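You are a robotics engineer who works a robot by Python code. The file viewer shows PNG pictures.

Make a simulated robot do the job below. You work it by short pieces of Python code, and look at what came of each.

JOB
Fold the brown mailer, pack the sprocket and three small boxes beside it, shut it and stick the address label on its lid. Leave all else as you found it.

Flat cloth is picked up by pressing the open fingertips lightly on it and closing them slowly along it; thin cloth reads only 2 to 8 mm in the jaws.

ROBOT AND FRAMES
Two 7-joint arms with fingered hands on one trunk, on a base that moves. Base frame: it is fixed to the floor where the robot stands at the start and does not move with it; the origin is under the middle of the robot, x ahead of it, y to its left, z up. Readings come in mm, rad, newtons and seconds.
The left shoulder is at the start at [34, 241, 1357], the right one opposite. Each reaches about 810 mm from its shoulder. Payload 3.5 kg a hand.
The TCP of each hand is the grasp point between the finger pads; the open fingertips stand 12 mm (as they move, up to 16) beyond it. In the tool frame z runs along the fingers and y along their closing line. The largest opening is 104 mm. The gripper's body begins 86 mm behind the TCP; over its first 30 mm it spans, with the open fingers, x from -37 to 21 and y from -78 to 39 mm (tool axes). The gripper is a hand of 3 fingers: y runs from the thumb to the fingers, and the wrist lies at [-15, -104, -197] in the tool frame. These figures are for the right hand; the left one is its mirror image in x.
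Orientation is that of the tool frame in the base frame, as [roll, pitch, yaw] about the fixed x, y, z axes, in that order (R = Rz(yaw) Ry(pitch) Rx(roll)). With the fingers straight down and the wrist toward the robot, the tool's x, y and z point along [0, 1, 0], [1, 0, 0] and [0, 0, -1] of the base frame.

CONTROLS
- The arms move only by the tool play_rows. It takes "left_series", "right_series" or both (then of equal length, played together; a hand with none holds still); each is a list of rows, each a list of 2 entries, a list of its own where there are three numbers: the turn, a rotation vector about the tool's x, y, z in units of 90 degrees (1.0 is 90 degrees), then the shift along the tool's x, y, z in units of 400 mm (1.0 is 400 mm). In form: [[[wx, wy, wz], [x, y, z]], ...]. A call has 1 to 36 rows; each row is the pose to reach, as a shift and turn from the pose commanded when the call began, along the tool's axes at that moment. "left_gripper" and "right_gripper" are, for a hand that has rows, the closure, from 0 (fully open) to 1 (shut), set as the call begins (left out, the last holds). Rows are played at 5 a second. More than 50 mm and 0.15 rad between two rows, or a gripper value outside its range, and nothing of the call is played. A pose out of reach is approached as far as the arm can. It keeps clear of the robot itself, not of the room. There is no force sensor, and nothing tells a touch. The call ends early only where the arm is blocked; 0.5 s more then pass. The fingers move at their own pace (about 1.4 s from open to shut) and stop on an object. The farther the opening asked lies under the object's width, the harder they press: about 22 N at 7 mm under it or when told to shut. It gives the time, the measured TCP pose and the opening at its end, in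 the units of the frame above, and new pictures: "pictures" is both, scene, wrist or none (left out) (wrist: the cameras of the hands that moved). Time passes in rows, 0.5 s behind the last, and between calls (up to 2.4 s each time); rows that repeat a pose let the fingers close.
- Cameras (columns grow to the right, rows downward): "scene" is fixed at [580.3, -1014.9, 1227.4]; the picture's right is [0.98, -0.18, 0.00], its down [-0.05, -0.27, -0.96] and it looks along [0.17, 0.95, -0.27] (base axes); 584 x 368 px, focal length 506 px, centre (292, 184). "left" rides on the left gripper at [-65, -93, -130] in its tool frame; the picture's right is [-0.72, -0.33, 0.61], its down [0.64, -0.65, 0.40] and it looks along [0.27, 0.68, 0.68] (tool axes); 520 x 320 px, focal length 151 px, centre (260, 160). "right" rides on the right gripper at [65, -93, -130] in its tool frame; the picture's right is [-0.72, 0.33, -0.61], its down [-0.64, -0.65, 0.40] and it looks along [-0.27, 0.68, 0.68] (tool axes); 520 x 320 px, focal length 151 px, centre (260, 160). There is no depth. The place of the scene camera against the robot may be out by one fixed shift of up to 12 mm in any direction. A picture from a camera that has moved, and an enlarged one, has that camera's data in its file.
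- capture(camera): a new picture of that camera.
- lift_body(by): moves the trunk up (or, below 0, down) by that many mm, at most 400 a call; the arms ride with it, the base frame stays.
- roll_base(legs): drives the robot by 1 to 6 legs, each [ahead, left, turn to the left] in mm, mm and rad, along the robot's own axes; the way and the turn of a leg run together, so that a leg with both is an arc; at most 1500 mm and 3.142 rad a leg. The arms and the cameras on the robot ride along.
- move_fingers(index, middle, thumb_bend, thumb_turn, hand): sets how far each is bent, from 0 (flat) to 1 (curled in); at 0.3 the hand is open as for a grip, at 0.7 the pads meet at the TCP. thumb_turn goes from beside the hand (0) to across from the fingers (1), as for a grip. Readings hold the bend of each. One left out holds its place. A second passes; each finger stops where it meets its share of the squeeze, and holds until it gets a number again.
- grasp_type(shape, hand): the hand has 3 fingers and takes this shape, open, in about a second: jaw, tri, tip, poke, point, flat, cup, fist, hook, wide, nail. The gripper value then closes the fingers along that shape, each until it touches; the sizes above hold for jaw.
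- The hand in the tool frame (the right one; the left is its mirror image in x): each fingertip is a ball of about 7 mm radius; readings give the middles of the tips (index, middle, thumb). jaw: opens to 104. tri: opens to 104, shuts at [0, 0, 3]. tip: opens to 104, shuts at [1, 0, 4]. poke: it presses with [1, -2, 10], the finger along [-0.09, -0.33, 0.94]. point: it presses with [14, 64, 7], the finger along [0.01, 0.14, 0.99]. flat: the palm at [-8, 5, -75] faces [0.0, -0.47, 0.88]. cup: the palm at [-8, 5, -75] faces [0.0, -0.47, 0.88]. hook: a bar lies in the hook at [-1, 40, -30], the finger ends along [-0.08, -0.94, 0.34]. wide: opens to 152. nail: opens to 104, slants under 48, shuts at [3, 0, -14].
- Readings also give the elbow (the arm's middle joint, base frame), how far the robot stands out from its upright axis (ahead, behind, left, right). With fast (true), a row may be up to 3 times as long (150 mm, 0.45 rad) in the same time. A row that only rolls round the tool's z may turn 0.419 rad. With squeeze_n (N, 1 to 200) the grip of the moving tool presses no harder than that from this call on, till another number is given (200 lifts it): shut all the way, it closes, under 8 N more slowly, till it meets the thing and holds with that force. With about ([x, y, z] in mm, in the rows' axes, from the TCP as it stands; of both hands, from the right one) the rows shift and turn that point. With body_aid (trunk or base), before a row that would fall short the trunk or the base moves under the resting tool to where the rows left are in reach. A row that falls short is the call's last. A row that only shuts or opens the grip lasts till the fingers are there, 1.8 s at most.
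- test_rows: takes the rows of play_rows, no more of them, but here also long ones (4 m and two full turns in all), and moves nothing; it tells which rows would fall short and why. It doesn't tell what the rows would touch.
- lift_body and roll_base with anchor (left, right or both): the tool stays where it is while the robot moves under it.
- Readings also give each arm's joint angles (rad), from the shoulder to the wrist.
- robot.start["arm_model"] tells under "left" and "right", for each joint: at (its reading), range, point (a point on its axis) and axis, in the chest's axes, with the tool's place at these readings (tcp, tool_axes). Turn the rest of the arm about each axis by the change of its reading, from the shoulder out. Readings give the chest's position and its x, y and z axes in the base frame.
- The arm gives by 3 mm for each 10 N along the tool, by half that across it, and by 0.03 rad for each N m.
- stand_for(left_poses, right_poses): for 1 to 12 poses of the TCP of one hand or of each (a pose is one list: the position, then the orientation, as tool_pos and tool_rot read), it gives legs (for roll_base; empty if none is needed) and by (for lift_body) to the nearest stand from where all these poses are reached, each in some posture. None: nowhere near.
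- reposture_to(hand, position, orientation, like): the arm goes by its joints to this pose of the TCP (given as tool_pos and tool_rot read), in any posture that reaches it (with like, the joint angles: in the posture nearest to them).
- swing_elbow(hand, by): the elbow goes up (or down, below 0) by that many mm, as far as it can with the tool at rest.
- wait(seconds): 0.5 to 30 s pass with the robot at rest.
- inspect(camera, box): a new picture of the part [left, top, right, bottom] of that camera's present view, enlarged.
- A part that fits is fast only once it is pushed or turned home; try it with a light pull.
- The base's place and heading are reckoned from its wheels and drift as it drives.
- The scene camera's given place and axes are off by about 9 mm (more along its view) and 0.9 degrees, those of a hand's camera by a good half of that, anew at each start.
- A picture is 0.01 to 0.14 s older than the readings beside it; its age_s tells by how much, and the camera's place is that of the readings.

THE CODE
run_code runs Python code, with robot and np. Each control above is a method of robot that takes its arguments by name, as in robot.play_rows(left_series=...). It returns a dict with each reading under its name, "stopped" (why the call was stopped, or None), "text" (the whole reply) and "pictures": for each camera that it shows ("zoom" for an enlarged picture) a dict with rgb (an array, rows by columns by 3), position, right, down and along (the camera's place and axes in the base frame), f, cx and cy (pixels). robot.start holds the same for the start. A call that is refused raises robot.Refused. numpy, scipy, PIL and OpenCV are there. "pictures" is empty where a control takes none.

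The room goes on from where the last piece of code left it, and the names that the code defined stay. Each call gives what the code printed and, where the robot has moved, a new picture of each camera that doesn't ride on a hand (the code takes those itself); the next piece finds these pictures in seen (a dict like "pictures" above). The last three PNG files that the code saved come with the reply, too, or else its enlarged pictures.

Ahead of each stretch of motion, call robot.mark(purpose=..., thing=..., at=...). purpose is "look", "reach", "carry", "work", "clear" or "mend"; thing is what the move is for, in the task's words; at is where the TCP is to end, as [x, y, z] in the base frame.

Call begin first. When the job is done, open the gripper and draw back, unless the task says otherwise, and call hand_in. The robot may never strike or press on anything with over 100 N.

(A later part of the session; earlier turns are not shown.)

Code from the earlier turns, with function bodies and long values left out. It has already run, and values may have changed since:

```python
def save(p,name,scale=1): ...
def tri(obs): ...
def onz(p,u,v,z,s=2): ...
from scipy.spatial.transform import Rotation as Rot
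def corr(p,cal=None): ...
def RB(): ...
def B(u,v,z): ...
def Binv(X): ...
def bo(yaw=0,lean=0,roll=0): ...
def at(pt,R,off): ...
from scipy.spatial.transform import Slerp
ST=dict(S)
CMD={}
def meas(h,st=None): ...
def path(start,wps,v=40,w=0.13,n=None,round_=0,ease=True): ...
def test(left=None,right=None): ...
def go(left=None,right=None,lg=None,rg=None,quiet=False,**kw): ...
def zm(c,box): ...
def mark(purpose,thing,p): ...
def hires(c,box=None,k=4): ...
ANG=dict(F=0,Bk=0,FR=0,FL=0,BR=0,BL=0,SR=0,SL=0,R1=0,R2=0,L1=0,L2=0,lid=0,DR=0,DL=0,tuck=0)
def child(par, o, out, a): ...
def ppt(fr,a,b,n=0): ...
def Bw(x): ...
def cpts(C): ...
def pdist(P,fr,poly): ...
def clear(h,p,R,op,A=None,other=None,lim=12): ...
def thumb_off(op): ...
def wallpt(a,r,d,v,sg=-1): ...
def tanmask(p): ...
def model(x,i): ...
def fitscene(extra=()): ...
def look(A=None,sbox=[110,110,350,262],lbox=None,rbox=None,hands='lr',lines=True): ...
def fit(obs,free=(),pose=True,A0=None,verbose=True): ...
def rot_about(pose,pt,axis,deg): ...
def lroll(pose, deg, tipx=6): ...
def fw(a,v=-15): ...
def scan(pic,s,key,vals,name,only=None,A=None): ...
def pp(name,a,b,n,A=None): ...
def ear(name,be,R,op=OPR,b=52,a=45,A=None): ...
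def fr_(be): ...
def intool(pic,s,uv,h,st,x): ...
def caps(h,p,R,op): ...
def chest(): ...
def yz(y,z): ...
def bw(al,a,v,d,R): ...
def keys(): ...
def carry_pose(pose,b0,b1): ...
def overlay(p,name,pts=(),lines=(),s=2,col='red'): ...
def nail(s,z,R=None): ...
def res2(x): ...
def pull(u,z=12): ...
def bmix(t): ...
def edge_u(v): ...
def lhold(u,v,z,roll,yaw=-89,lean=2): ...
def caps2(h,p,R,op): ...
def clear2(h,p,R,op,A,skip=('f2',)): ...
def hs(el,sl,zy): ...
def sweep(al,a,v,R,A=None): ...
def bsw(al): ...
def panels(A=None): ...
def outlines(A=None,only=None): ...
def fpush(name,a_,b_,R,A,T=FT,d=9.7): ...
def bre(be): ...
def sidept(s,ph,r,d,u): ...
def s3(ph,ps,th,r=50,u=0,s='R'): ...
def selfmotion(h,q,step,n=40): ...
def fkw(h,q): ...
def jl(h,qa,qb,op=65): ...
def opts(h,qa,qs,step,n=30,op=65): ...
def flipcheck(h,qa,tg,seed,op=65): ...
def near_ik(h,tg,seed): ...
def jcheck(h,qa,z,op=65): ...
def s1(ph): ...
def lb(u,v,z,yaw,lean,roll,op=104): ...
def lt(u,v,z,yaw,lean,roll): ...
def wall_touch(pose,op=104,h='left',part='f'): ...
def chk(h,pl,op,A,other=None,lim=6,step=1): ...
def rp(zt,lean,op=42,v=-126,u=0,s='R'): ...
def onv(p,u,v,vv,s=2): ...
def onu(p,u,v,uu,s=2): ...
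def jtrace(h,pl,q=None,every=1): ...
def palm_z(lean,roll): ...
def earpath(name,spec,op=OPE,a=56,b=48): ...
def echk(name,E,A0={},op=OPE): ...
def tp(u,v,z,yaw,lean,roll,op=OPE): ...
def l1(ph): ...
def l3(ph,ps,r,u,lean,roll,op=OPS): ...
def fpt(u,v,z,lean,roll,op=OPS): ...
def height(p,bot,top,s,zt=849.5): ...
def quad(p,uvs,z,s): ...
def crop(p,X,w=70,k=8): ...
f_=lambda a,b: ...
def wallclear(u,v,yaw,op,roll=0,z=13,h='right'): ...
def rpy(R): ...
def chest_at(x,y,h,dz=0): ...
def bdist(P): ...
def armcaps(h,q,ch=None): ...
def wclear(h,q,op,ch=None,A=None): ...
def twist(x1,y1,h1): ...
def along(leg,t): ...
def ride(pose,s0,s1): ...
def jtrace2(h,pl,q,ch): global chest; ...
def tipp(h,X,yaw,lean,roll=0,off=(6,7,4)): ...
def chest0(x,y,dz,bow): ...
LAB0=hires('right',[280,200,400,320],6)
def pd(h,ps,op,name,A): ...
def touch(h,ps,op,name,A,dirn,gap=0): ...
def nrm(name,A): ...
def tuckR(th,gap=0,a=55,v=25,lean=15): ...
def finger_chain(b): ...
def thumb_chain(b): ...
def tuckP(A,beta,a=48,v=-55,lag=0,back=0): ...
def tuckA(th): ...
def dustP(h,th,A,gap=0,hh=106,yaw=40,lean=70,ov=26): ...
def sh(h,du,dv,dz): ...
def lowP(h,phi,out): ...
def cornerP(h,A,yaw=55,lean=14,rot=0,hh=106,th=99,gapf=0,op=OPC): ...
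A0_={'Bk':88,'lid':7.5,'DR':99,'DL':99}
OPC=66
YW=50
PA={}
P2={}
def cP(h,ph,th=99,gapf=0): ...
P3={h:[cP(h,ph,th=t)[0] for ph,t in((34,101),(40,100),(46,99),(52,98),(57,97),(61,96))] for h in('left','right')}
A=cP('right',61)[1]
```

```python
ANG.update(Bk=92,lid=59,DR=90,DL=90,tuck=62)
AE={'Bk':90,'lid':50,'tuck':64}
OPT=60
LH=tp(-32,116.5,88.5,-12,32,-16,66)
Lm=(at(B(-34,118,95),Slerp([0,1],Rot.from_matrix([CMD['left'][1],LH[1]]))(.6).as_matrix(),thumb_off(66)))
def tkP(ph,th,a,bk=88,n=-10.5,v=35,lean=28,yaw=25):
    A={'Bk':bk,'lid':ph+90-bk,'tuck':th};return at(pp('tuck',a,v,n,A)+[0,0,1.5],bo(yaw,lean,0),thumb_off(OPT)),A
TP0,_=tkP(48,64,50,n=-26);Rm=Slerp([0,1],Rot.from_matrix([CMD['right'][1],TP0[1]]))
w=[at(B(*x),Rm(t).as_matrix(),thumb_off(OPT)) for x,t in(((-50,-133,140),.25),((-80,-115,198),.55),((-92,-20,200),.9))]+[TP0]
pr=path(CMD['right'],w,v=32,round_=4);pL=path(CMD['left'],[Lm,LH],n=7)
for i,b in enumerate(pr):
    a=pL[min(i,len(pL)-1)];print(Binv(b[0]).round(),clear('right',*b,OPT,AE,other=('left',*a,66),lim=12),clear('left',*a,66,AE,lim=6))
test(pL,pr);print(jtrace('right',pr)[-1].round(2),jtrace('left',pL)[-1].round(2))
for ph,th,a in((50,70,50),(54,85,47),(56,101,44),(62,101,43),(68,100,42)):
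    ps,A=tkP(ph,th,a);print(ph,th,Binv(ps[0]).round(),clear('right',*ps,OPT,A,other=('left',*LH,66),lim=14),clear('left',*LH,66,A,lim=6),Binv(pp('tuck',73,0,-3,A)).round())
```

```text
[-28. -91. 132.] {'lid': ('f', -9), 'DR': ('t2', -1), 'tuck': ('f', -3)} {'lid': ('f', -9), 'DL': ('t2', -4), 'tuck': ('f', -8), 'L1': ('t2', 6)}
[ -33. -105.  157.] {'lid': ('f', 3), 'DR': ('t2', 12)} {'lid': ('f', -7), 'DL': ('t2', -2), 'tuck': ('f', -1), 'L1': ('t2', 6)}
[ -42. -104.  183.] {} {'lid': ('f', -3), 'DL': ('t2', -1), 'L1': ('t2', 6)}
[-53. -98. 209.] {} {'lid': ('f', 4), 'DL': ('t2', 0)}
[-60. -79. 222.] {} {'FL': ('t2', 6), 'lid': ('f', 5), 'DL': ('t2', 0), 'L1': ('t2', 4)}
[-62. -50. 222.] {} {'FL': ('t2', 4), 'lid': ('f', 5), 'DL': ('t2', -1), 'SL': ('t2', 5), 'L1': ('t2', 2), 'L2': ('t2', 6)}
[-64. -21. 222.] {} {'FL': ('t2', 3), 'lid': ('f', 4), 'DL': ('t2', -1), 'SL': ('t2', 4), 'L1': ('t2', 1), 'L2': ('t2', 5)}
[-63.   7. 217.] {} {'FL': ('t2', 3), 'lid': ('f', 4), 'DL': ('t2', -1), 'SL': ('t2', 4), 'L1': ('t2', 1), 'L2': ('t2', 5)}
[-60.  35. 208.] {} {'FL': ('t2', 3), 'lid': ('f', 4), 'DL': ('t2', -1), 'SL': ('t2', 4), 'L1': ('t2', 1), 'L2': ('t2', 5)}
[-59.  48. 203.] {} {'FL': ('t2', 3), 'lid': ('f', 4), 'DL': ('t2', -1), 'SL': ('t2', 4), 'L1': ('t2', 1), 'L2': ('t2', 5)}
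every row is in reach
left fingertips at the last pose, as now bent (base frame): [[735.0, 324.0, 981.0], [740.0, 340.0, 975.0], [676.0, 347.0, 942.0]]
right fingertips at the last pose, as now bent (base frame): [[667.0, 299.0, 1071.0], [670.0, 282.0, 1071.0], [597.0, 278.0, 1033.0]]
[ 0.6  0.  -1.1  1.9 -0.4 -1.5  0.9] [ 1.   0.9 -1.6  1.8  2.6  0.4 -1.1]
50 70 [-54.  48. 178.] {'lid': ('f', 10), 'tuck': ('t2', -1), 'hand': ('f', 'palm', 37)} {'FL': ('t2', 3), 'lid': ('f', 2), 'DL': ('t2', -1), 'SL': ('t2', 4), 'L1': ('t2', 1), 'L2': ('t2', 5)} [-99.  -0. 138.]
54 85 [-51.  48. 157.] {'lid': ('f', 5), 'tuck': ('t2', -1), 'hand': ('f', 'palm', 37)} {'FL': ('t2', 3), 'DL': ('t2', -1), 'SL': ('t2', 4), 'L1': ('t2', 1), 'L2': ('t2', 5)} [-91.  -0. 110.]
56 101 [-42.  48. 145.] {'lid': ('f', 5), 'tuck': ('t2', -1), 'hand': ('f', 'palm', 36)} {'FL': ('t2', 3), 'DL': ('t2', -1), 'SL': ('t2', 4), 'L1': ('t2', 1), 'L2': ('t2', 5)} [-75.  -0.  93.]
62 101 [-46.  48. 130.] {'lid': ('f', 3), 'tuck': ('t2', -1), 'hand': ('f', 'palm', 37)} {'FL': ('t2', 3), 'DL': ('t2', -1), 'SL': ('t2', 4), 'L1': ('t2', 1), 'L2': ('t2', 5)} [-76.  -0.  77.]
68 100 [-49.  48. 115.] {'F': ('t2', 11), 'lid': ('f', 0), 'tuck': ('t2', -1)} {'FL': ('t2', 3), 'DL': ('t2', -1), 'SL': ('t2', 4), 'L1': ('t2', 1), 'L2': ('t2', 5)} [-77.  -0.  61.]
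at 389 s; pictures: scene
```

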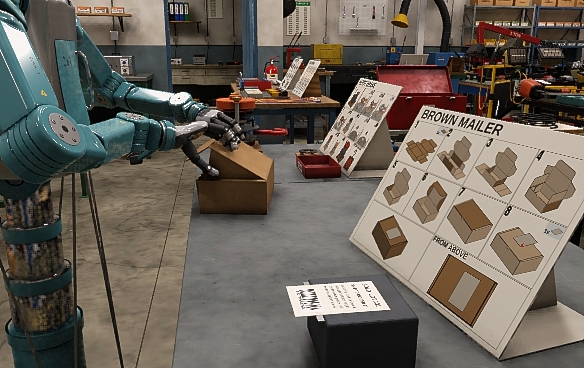

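```python
LH=tp(-32,117,84.5,-14,32,-16,66)
Lm=(at(B(-34,118,94),Slerp([0,1],Rot.from_matrix([CMD['left'][1],LH[1]]))(.7).as_matrix(),thumb_off(66)))
w=[at(B(*x),Rm(t).as_matrix(),thumb_off(OPT)) for x,t in(((-50,-135,140),.25),((-80,-115,198),.55),((-92,-20,200),.9))]+[TP0]
pr=path(CMD['right'],w,v=32,round_=4);pL=path(CMD['left'],[Lm,LH],n=9)
mark('reach','tuck flap of the mailer',TP0[0])
go(pL,pr,rg=1-OPT/104)
S1=hires('scene',[175,100,295,225],6);overlay(corr(S1),'c.png',[],outlines(AE),s=1)
L1=hires('left',[180,20,520,320],3);overlay(corr(L1),'a.png',[],outlines(AE),s=1)
R1_=hires('right',[0,20,400,320],3);overlay(corr(R1_),'b.png',[],outlines(AE),s=1)
```

```text
left box [  2.1 118.1 108.9] err [1.4 2.1 0.9] rot 0.5 open 64.9 tips [[37.6, 108.8, 128.8], [40.6, 125.2, 122.4], [-29.6, 119.0, 87.3]]
right box [-60.2  48.9 203.7] err [-1.4  0.9  0.5] rot 0.3 open 60.7 tips [[-31.5, 68.9, 217.5], [-24.7, 53.2, 217.1], [-89.5, 35.7, 183.3]]
at 391 s; pictures: scene, c.png, a.png, b.png
```

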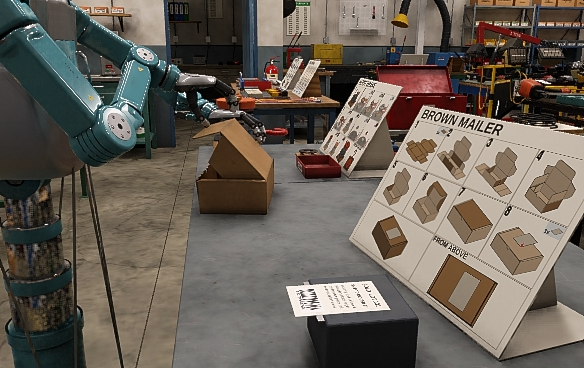

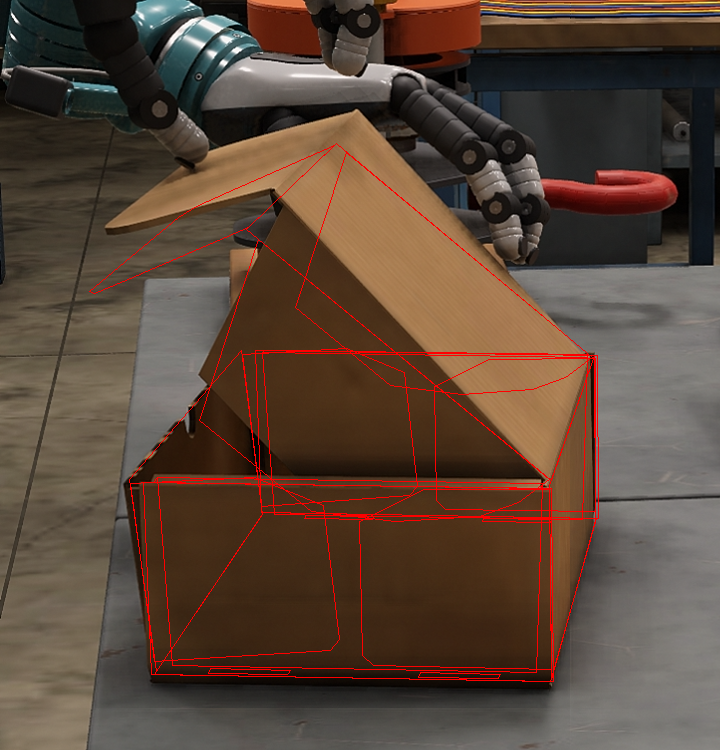

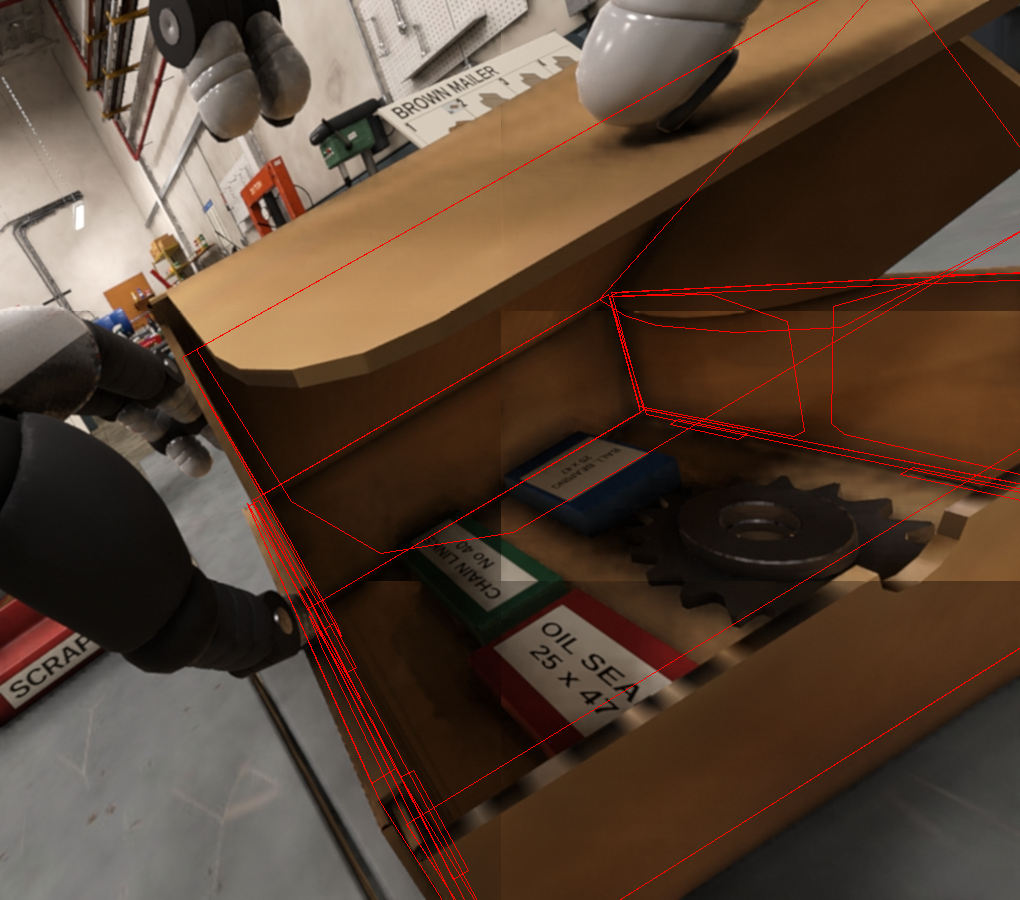

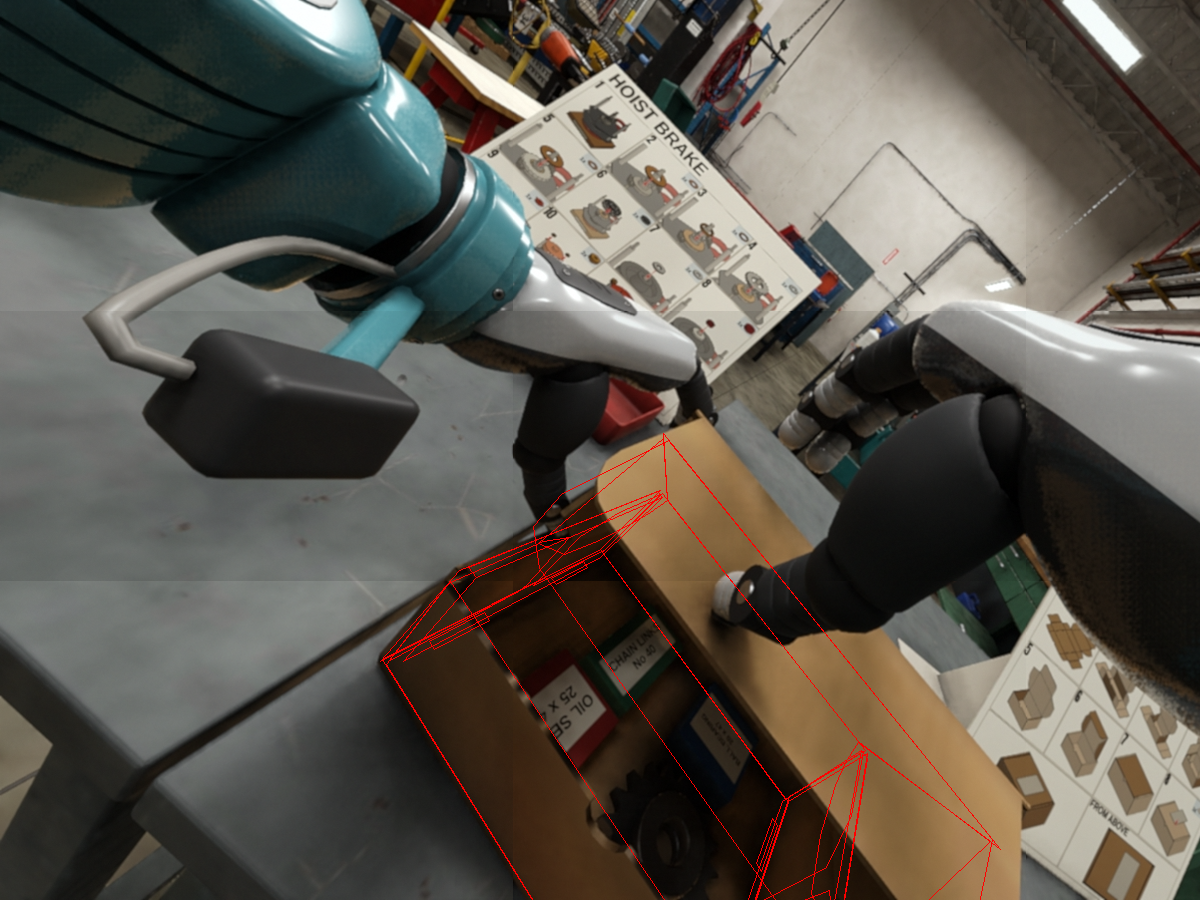

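```python
obs=[(S1,1,'SR',-2,-78,-3,(149,682)),(S1,1,'SR',-2,78,-3,(549,688)),(S1,1,'SR',77,-78,-3,(138,485)),(S1,1,'SR',77,78,-3,(550,489)),(S1,1,'F',77.5,114,-1.5,(125,484)),
(S1,1,'DR',70,117,-3,(199,375)),(S1,1,'lid',149,-107,-1.5,(272,192)),(S1,1,'lid',149,107,-3,(357,110)),(S1,1,'tuck',73,-83,-1.5,(106,229)),(S1,1,'SL',77,-78,-3,(597,357)),(S1,1,'Bk',77.5,-114,-1.5,(547,482)),
(L1,1,'lid',149,107,-1.5,(152,300)),(L1,1,'tuck',73,83,-1.5,(363,361)),(L1,1,'DR',70,117,0,(1020,188)),
(R1_,1,'lid',149,107,-3,(700,418)),(R1_,1,'lid',149,-107,-3,(1024,797)),(R1_,1,'F',77.5,-114,-1.5,(450,585))]
A2=fit(obs[:13]+obs[14:],free=['F','Bk','lid','tuck'],A0={'lid':43,'Bk':90});ANG.update(A2)
print(pd('right',meas('right'),OPT,'tuck',None))
def tkP(ph,th,a,bk=88,n=-10.5,v=35,lean=28,yaw=25,op=OPT):
    A={'Bk':bk,'lid':ph+90-bk,'tuck':th};return at(pp('tuck',a,v,n,A)+[0,0,1.5],bo(yaw,lean,0),thumb_off(op)),A
def hd(ps,op):
    N,P,Rr=cpts(caps('right',*ps,op));N2,P2,R2=cpts(caps('left',*CMD['left'],66));d=np.linalg.norm(P[:,None]-P2[None],axis=2)-Rr[:,None]-R2[None]
    N=np.array(N);return {k:(int(d[N==k].min()),N2[d[N==k].min(0).argmin()]) for k in('cam','wrist','f')}
for ph,th,a,ln in((45,69,54,26),(48,75,53,24),(51,82,52,22),(53,89,51,21),(55,95,50,21),(56,100,49,22),(60,100,49,24),(66,100,48,27),(68,99,46,28)):
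    ps,A=tkP(ph,th,a,lean=ln,op=72);print(ph,th,Binv(ps[0]).round(),clear('right',*ps,72,A,lim=14),hd(ps,72),Binv(pp('tuck',73,0,-3,A)).round())
print(Binv(pp('F',77.5,0,0)))
```

```text
box [677.4 225.1 852.5] -12.97 {'F': 85.8, 'Bk': 91.1, 'lid': 41.6, 'tuck': 63.7} res [-0.2 -0.5  0.4  0.2  0.6 -0.5 -0.5  0.6  0.8 -2.   0.5  1.5  1.7 -0.5  3.6 -0.6 -0.6  0.4 -0.1 -1.7  0.2  1.2 -0.8  1.   4.6 -1.7 -0.7 -4.6  1.4
  2.5 -1.6 -2. ]
(np.float64(2.470091575596774), 't2', array([60., 35.]))
45 69 [-45.  51. 193.] {'tuck': ('t2', 0)} {'cam': (78, 'cam'), 'wrist': (102, 'cam'), 'f': (38, 'palm')} [-94.   0. 154.]
48 75 [-46.  51. 178.] {'lid': ('f', 13), 'tuck': ('t2', 0)} {'cam': (70, 'cam'), 'wrist': (93, 'cam'), 'f': (33, 'palm')} [-94.  -0. 138.]
51 82 [-46.  51. 163.] {'lid': ('f', 9), 'tuck': ('t2', -1)} {'cam': (60, 'cam'), 'wrist': (85, 'cam'), 'f': (29, 'f')} [-92.  -0. 122.]
53 89 [-43.  52. 152.] {'lid': ('f', 6), 'tuck': ('t2', -1)} {'cam': (53, 'cam'), 'wrist': (80, 'cam'), 'f': (27, 'f')} [-87.   0. 110.]
55 95 [-41.  52. 144.] {'lid': ('f', 4), 'tuck': ('t2', -1)} {'cam': (46, 'cam'), 'wrist': (76, 'cam'), 'f': (26, 'f')} [-81.   0. 100.]
56 100 [-38.  51. 140.] {'lid': ('f', 5), 'tuck': ('t2', -1)} {'cam': (42, 'cam'), 'wrist': (74, 'cam'), 'f': (26, 'f')} [-76.  -0.  94.]
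60 100 [-41.  51. 130.] {'lid': ('f', 4), 'tuck': ('t2', -1)} {'cam': (40, 'cam'), 'wrist': (68, 'cam'), 'f': (30, 'f')} [-77.  -0.  83.]
66 100 [-45.  51. 117.] {'F': ('t2', 10), 'lid': ('f', 3), 'tuck': ('t2', -1)} {'cam': (41, 'cam'), 'wrist': (62, 'cam'), 'f': (34, 'f')} [-77.   0.  66.]
68 99 [-46.  51. 114.] {'F': ('t2', 7), 'lid': ('f', 5), 'tuck': ('t2', -1)} {'cam': (43, 'cam'), 'wrist': (61, 'cam'), 'f': (36, 'palm')} [-78.   0.  61.]
[-82.7  -0.   75.8]
at 391 s; pictures: none, as the robot has not moved
```

```python
seq=((44,67,59,27),(46,73,57,25),(49,80,55,23),(51,87,53,22),(53,93,52,21),(54.5,98,51,21),(55,101,51,21))
pr=[tkP(ph,th,a,lean=ln,op=70)[0] for ph,th,a,ln in seq];A=tkP(55,101,51)[1]
pL=[(CMD['left'][0]-[0,0,2],CMD['left'][1])]
mark('work','tuck the front flap into the mailer',pr[-1][0])
go(pL,pr,rg=1-70/104)
S1=hires('scene',[175,110,295,225],6);overlay(corr(S1),'c.png',[],outlines(A),s=1)
L1=hires('left',[180,20,520,320],3);overlay(corr(L1),'a.png',[],outlines(A),s=1)
R1_=hires('right',[60,100,400,320],3);overlay(corr(R1_),'b.png',[],outlines(A),s=1)
```

```text
left box [  4.3 117.4 109.4] err [2.9 1.7 3.4] rot 0.6 open 69.4 tips [[39.8, 107.5, 128.6], [42.8, 124.6, 122.9], [-28.7, 117.9, 86.6]]
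right box [-39.1  51.8 138.7] err [-1.1  0.8 -0.4] rot 0.2 open 68.4 tips [[-5.1, 73.5, 149.7], [1.7, 59.7, 149.9], [-76.2, 35.6, 121.6]]
at 393 s; pictures: scene, c.png, a.png, b.png
```

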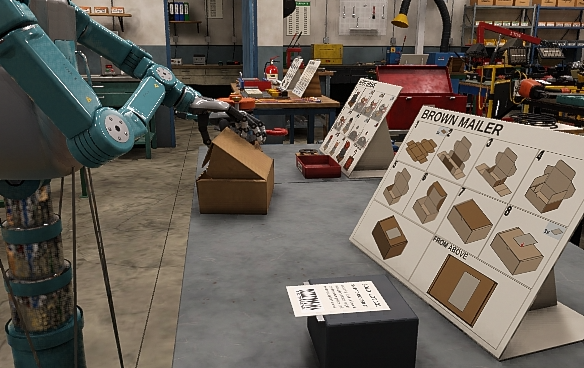

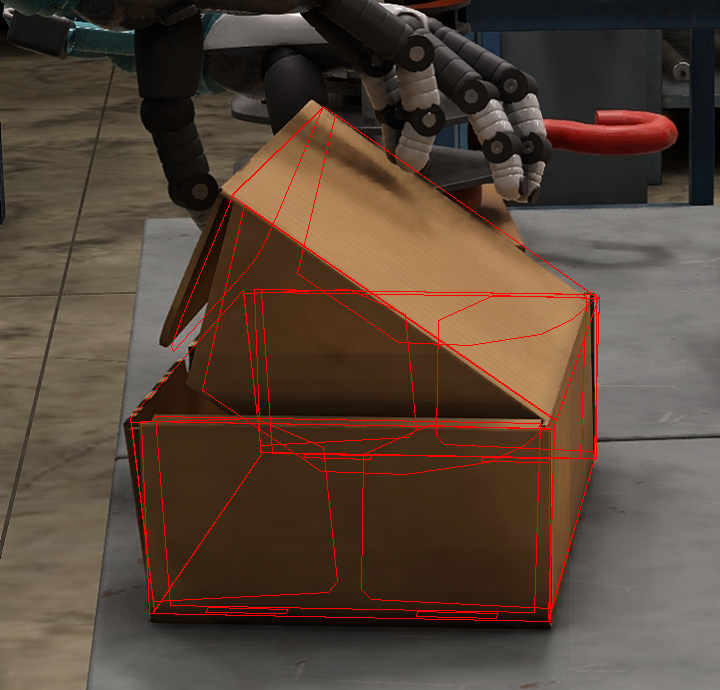

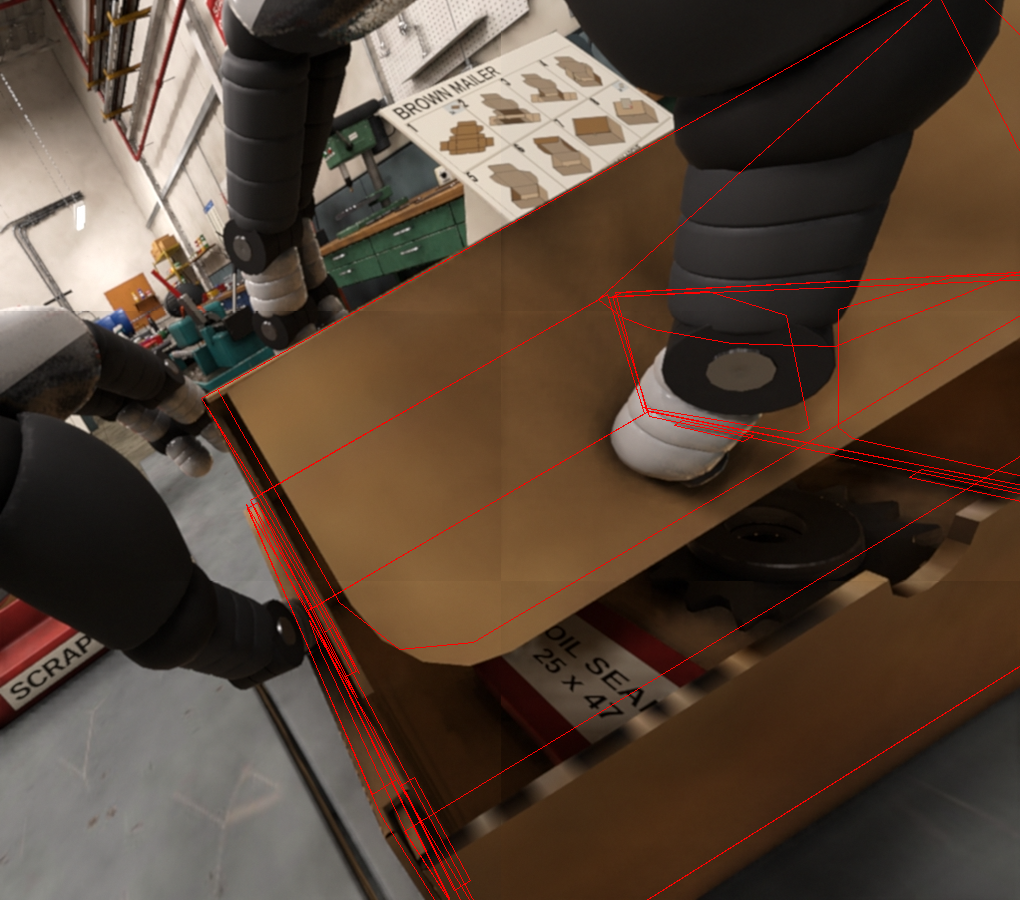

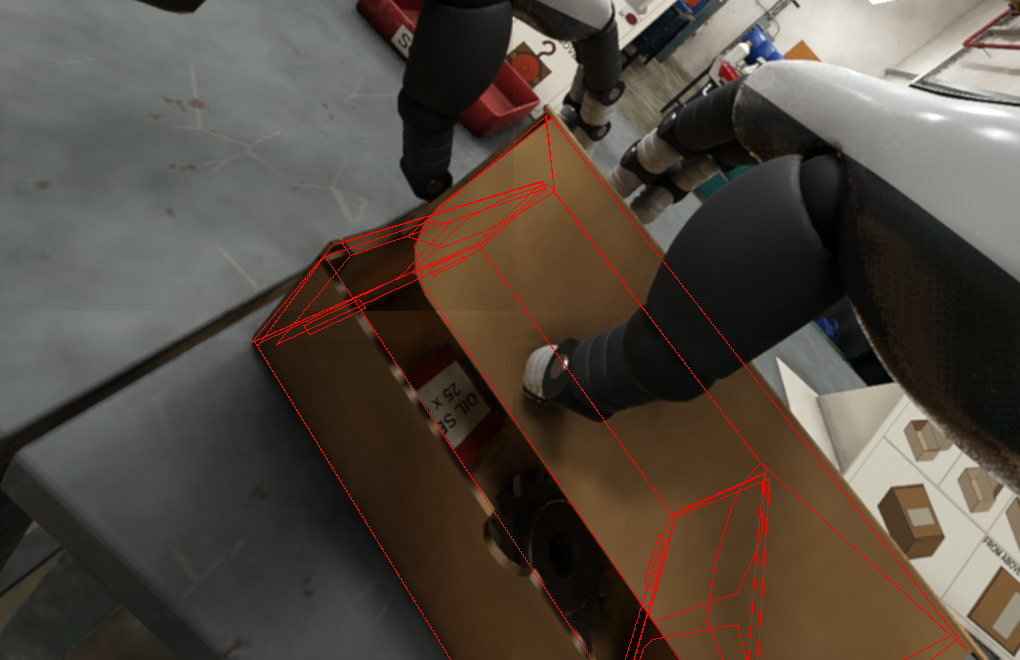

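```python
obs=[(S1,1,'SR',-2,-78,-3,(149,623)),(S1,1,'SR',-2,78,-3,(549,629)),(S1,1,'SR',77,-78,-3,(139,425)),(S1,1,'SR',77,78,-3,(550,429)),(S1,1,'F',77.5,114,-1.5,(126,424)),
(S1,1,'lid',149,-107,-1.5,(226,192)),(S1,1,'lid',149,107,-3,(311,100)),(S1,1,'tuck',73,-83,-1.5,(163,346)),(S1,1,'SL',77,-78,-3,(597,297)),(S1,1,'Bk',77.5,-114,-1.5,(547,422)),
(L1,1,'lid',149,107,-1.5,(204,400)),(L1,1,'tuck',73,83,-3,(473,665)),(R1_,1,'lid',149,107,-3,(547,106)),(R1_,1,'F',77.5,-114,-1.5,(324,251))]
A2=fit(obs,free=['F','Bk','lid','tuck'],A0={'lid':54,'Bk':90,'tuck':100});ANG.update(A2)
print(pd('right',meas('right'),68,'tuck',None))
H_=Binv(pp('lid',0,0,0))+[0,0,1.5];tip=Binv(pp('tuck',73,0,-3))+[0,0,1.5];fw=Binv(pp('F',77.5,0,0))+[0,0,1.5]
print(H_,tip,fw,np.linalg.norm(tip-H_),np.linalg.norm(fw-H_))
z=hires('scene',[190,150,230,190],6);save(z,'c.png',3)
```

```text
box [677.6 226.1 852.5] -13.05 {'F': 86.4, 'Bk': 91.5, 'lid': 53.3, 'tuck': 102.9} res [-0.1 -1.2  0.4 -0.4  0.3 -0.8 -0.6  0.4  1.4 -2.3 -1.6 -0.3  3.2 -0.   0.5  2.   0.2 -1.8 -0.5  1.  -1.8 -0.6  2.9 -1.  -0.7 -1.1 -0.9  1.1]
(np.float64(-3.121186782061267), 't2', array([50., 35.]))
[75.  -0.  77.5] [-77.3  -0.   97. ] [-81.9  -0.   77.3] 153.47264734767785 156.83760268121182
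at 393 s; pictures: c.png
```

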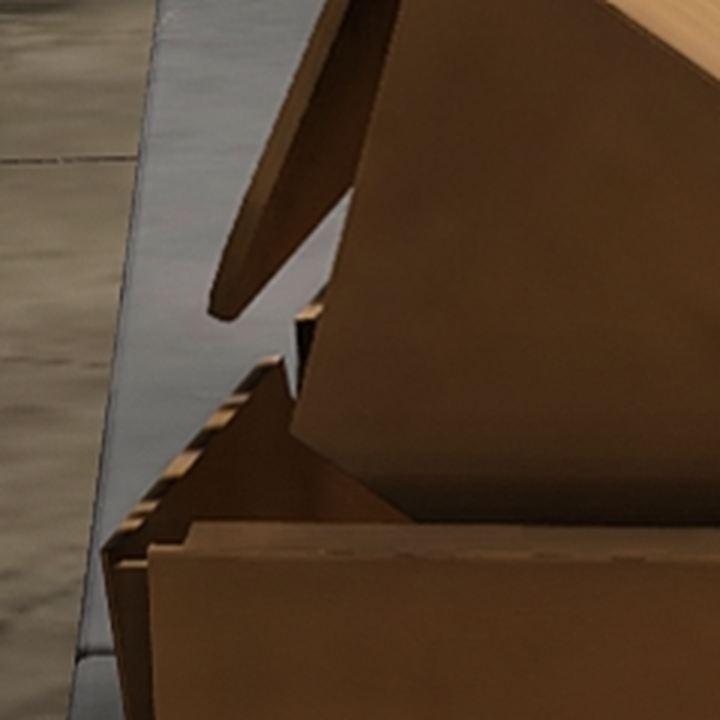

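```python
t0=Binv(CMD['right'][0]+CMD['right'][1]@thumb_off(70))
def arcT(d,inn,lean):
    q=t0-[75,0,77.5];a=np.radians(d);r_=np.hypot(q[0],q[2]);k=(r_-inn)/r_
    q=np.array([(q[0]*np.cos(a)-q[2]*np.sin(a))*k,q[1],(q[0]*np.sin(a)+q[2]*np.cos(a))*k])+[75,0,77.5]
    return at(B(*q),bo(25,lean,0),thumb_off(70)),q
pr=[arcT(*x)[0] for x in((2,1,22),(4.5,1.5,23),(7,1.5,23.5),(9,1.5,24),(11,1.5,24))];print(arcT(11,1.5,24)[1])
go(right=pr)
A={'lid':ANG['lid']+11,'tuck':104}
S1=hires('scene',[175,110,295,225],6);overlay(corr(S1),'c.png',[],[],s=1)
L1=hires('left',[180,20,520,320],3);overlay(corr(L1),'a.png',[],[],s=1)
R1_=hires('right',[60,100,400,320],3);overlay(corr(R1_),'b.png',[],outlines(A),s=1)
```

```text
[-76.8  33.9  91.5]
left box [  3.1 117.3 107.6] err [2.1 2.7 1.6] rot 0.4 open 67.7 tips [[38.6, 107.4, 126.8], [41.6, 124.4, 121.1], [-30.7, 119.4, 86.6]]
right box [-42.9  50.2 112.4] err [0.  0.5 0.4] rot 0.4 open 69.7 tips [[-9.5, 71.7, 125.4], [-2.7, 57.9, 125.7], [-76.4, 34.4, 91.6]]
at 395 s; pictures: scene, c.png, a.png, b.png
```

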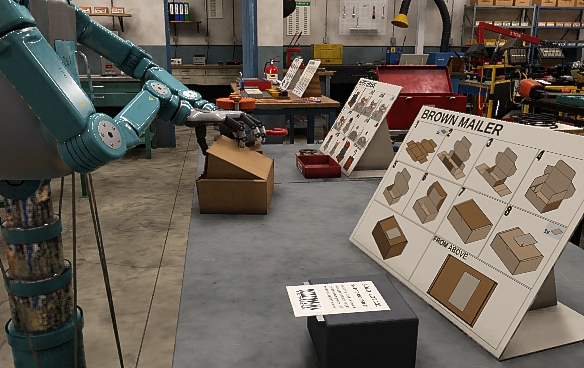

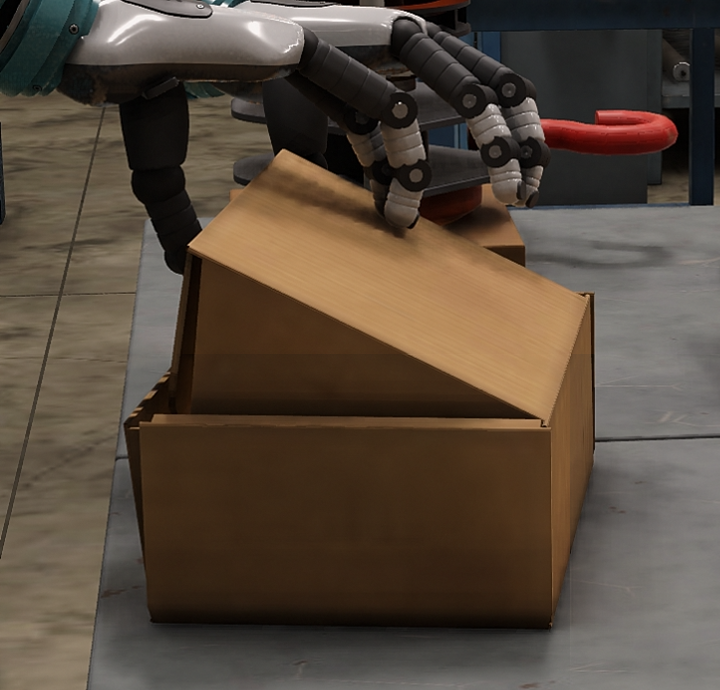

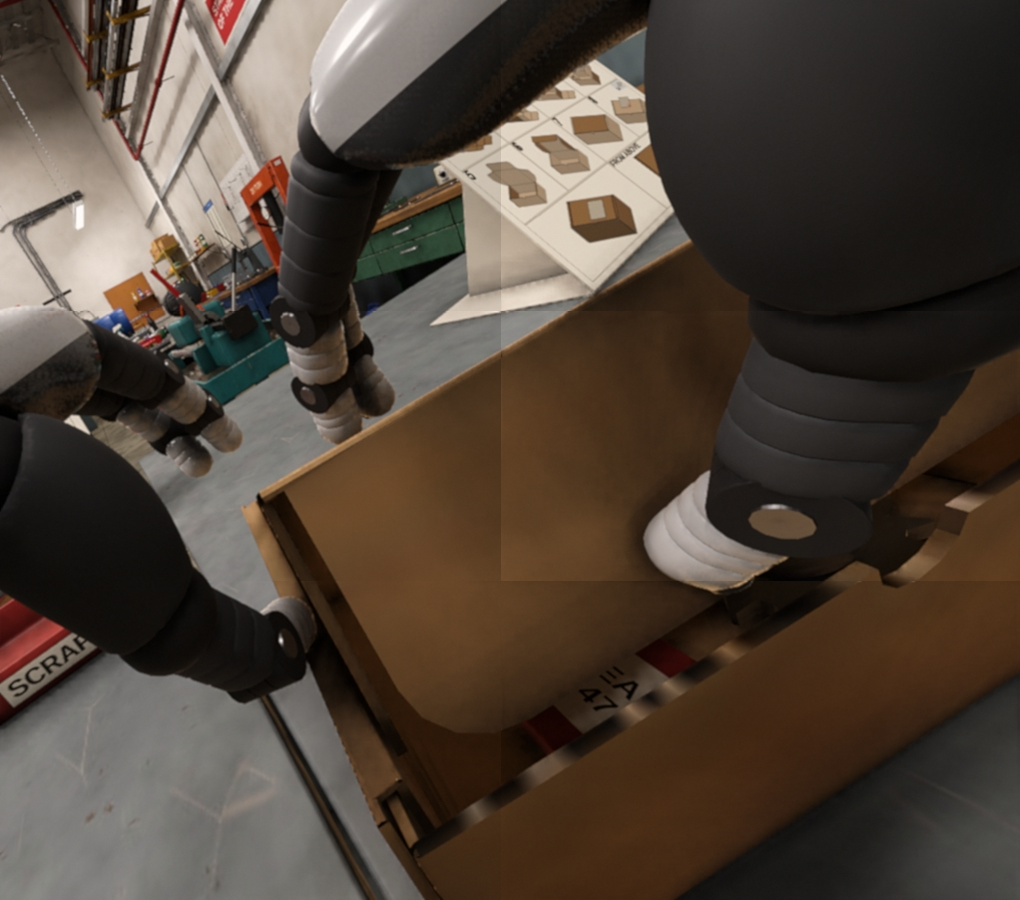

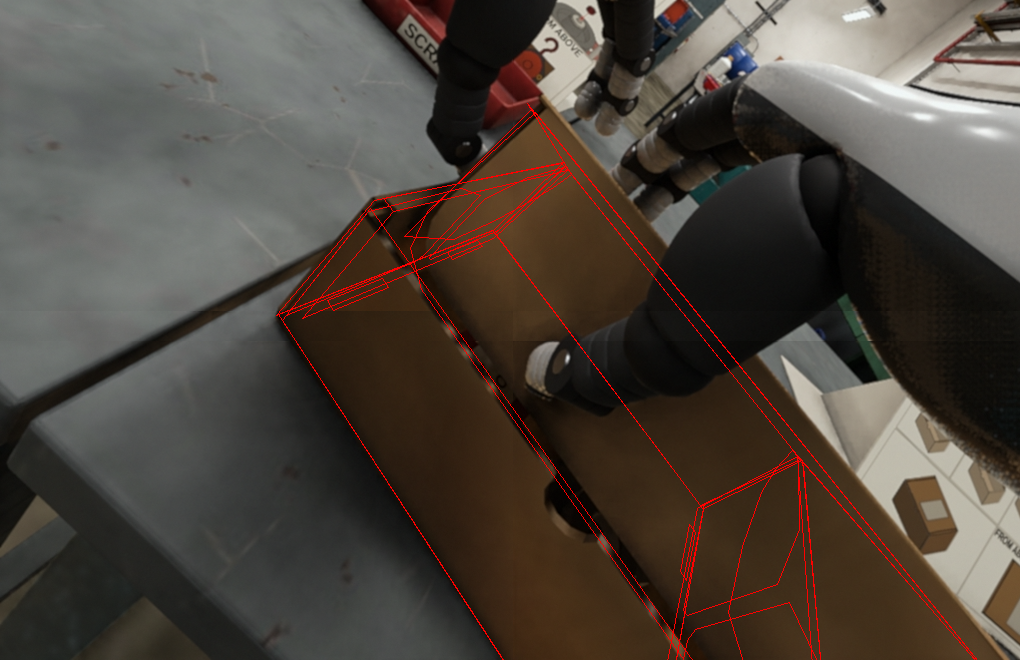

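```python
seq=((-77,91,19),(-80,91,14),(-85,91.5,9),(-89,92,4),(-90,92,0),(-90,91,-2.5),(-90,90,-3))
pr=[at(B(u,34,z),bo(25,ln,0),thumb_off(70)) for u,z,ln in seq]
print([Binv(p+R@np.array([6,42,4.])).round().tolist() for p,R in pr],[hd(p,70) for p in pr[-1:]])
mark('work','press the lid of the mailer shut',pr[-1][0])
go(right=pr)
A={'lid':88.5,'tuck':90}
S1=hires('scene',[175,110,295,225],6);overlay(corr(S1),'c.png',[],[],s=1)
L1=hires('left',[180,20,520,320],3);overlay(corr(L1),'a.png',[],[],s=1)
R1_=hires('right',[60,60,400,320],3);overlay(corr(R1_),'b.png',[],[],s=1)
```

```text
[[-7.0, 73.0, 118.0], [-8.0, 74.0, 111.0], [-12.0, 75.0, 104.0], [-15.0, 75.0, 97.0], [-16.0, 75.0, 92.0], [-16.0, 75.0, 87.0], [-16.0, 75.0, 85.0]] [{'cam': (22, 'cam'), 'wrist': (65, 'cam'), 'f': (27, 'f')}]
left box [  3.5 116.4 109.2] err [2.3 1.8 3.2] rot 0.4 open 69.5 tips [[39.0, 106.5, 128.4], [42.0, 123.6, 122.7], [-32.6, 118.1, 87.2]]
right box [-51.3  52.3  91.3] err [0.1 0.3 0. ] rot 0.5 open 69.6 tips [[-16.1, 76.1, 85.5], [-9.4, 61.2, 86.7], [-90.0, 34.5, 90.1]]
at 396 s; pictures: scene, c.png, a.png, b.png
```

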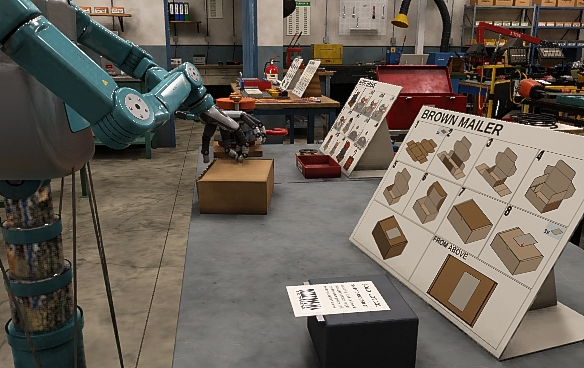

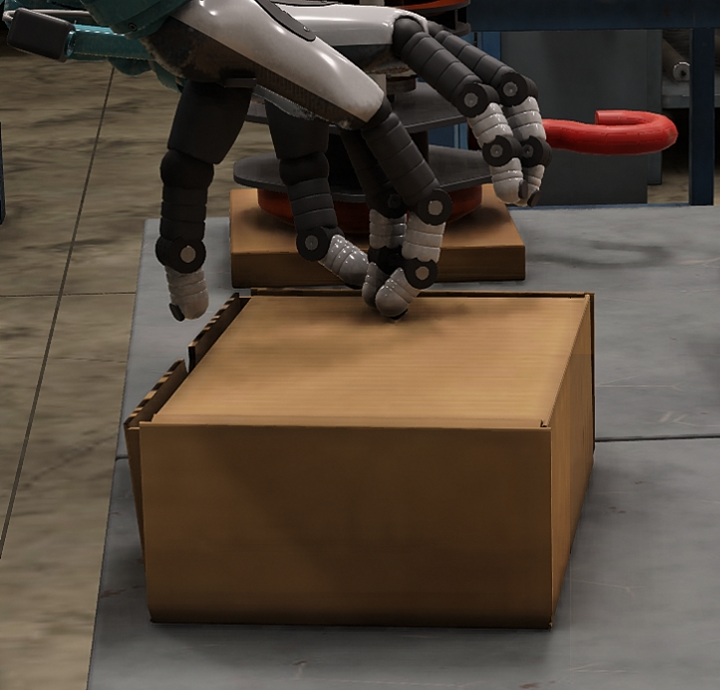

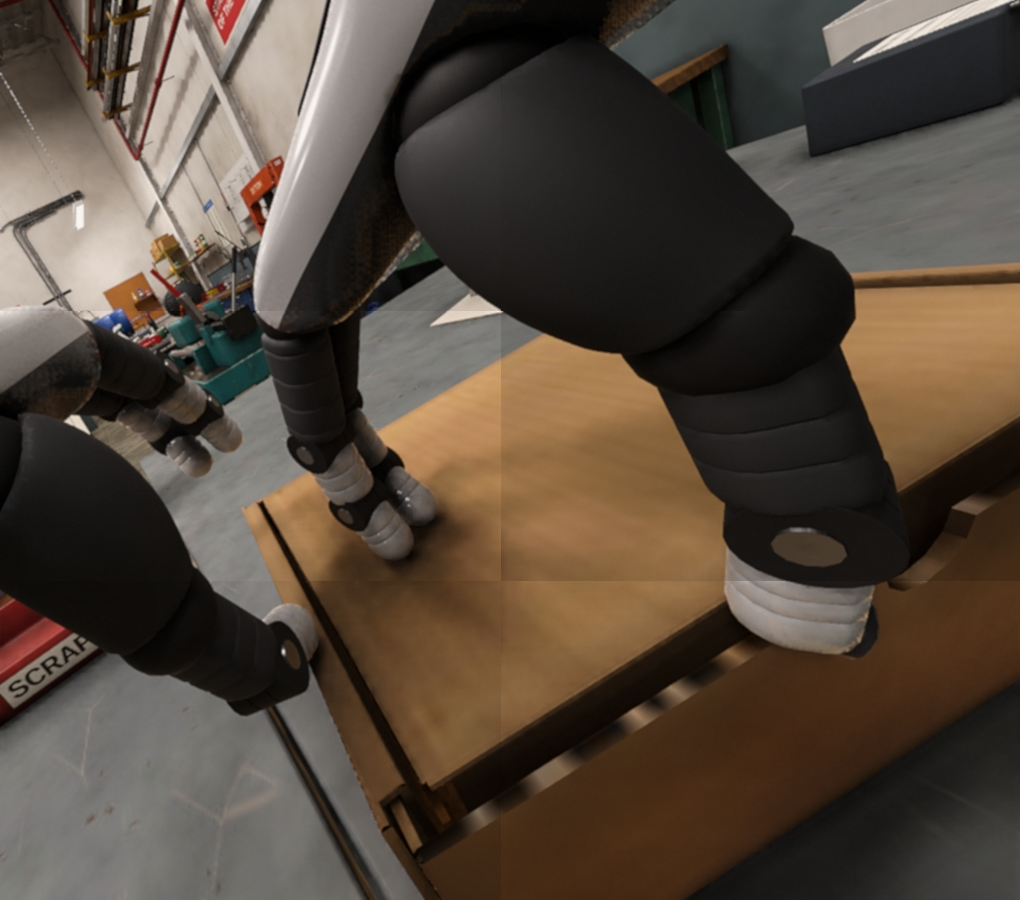

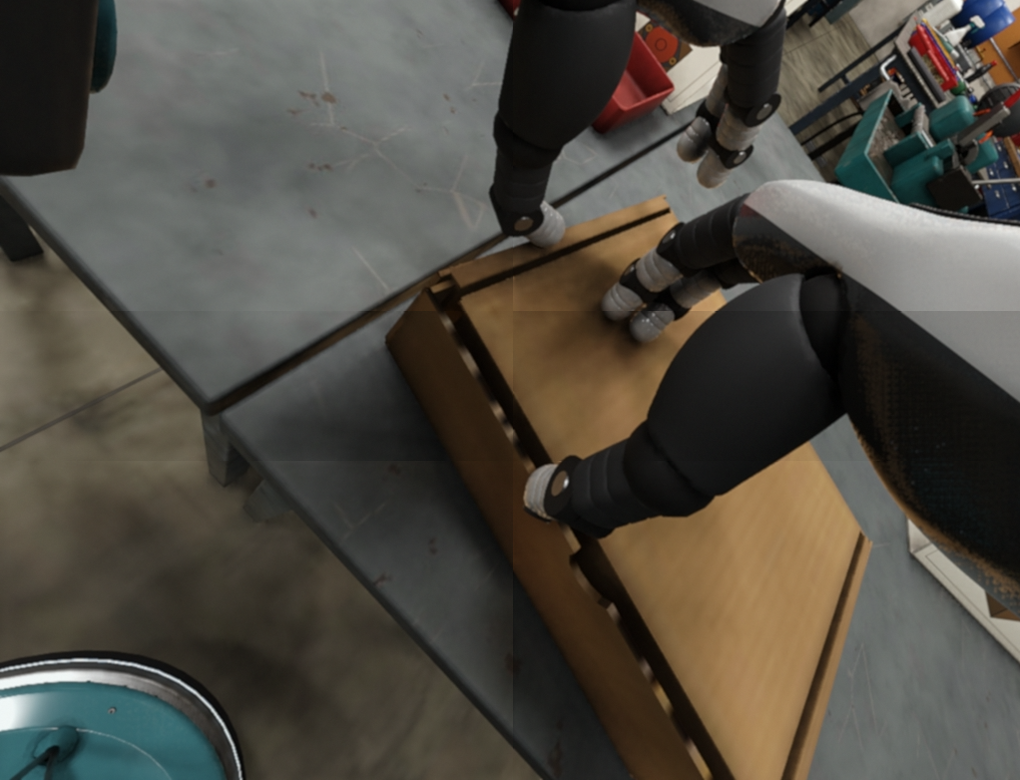

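```python
SL_=hires('scene',[275,265,430,368],6);save(SL_,'c.png',1);save(LAB0,'b.png',1)
```

```text
at 396 s; pictures: c.png, b.png
```

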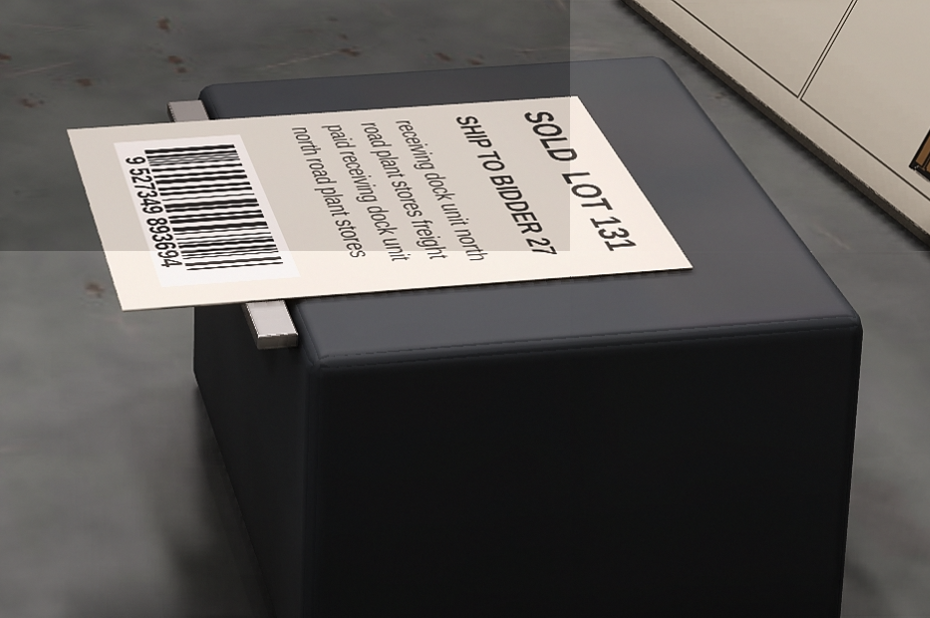

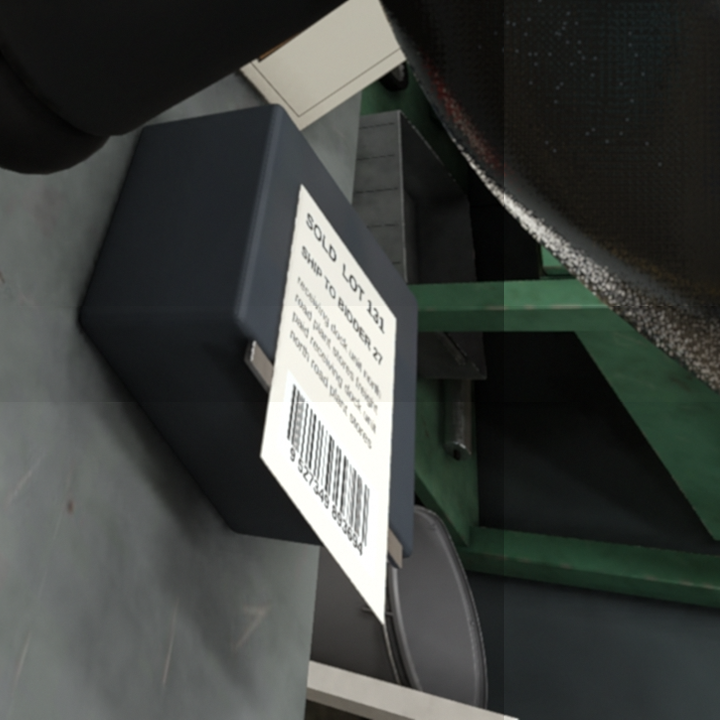

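```python
s_,r_=corr(SL_),corr(LAB0)
LC={}
for n,a,b in(('nearL',(66,129),(260,457)),('nearR',(123,310),(384,623)),('farL',(578,96),(301,185)),('farR',(693,268),(397,320)),('barL',(168,102),(252,341)),('barR',(259,337),(403,556))):
    X,e=tri([(s_,*a,1),(r_,*b,1)]);LC[n]=X;print(n,X.round(1),e)
for z in (935,940,945): quad(s_,[(66,129),(123,310),(693,268),(578,96)],z,1)
print('block foot',onz(s_,194,372,849.5,1),onz(r_,80,316,849.5,1),onz(r_,232,531,849.5,1))
print(height(s_,(194,372),(200,97),1))
print(np.round(ST['right_joint angles'],2),chest())
```

```text
nearL [ 683.6 -416.8  925.2] [0.4, 0.4]
nearR [ 681.7 -493.5  925.3] [0.8, 0.8]
farL [ 798.3 -420.9  924.9] [0.2, 0.2]
farR [ 795.9 -497.6  925.1] [0.2, 0.2]
barL [ 711.1 -402.9  924.5] [3.0, 3.0]
barR [ 707.3 -504.6  924.5] [2.4, 2.4]
[[679.8, -436.5], [677.7, -510.8], [788.7, -514.4], [791.3, -440.2]] c [ 734.4 -475.5  935. ] len [111.5  74.3 111.1  74.3] dir [178.1 -91.6  -1.9  88. ]
[[678.1, -446.3], [676.0, -519.3], [785.1, -522.8], [787.7, -449.9]] c [ 731.7 -484.6  940. ] len [109.6  73.1 109.2  73. ] dir [178.1 -91.6  -1.9  88. ]
[[676.4, -456.0], [674.3, -527.8], [781.6, -531.3], [784.1, -459.6]] c [ 729.1 -493.6  945. ] len [107.7  71.8 107.3  71.7] dir [178.1 -91.6  -1.9  88. ]
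block foot [ 717.3 -396.   849.5] [ 722.1 -400.1  849.5] [ 715.4 -516.2  849.5]
(array([ 717.3, -396. ,  849.5]), np.float64(70.06250467049517))
[ 0.8 -0.  -1.1  1.5  0.1 -1.5  1. ] (array([ 209.3,  199.3, 1313.9]), array([[ 1. , -0. ,  0.1],
       [ 0. ,  1. ,  0. ],
       [-0.1,  0. ,  1. ]]))
at 396 s; pictures: none, as the robot has not moved
```

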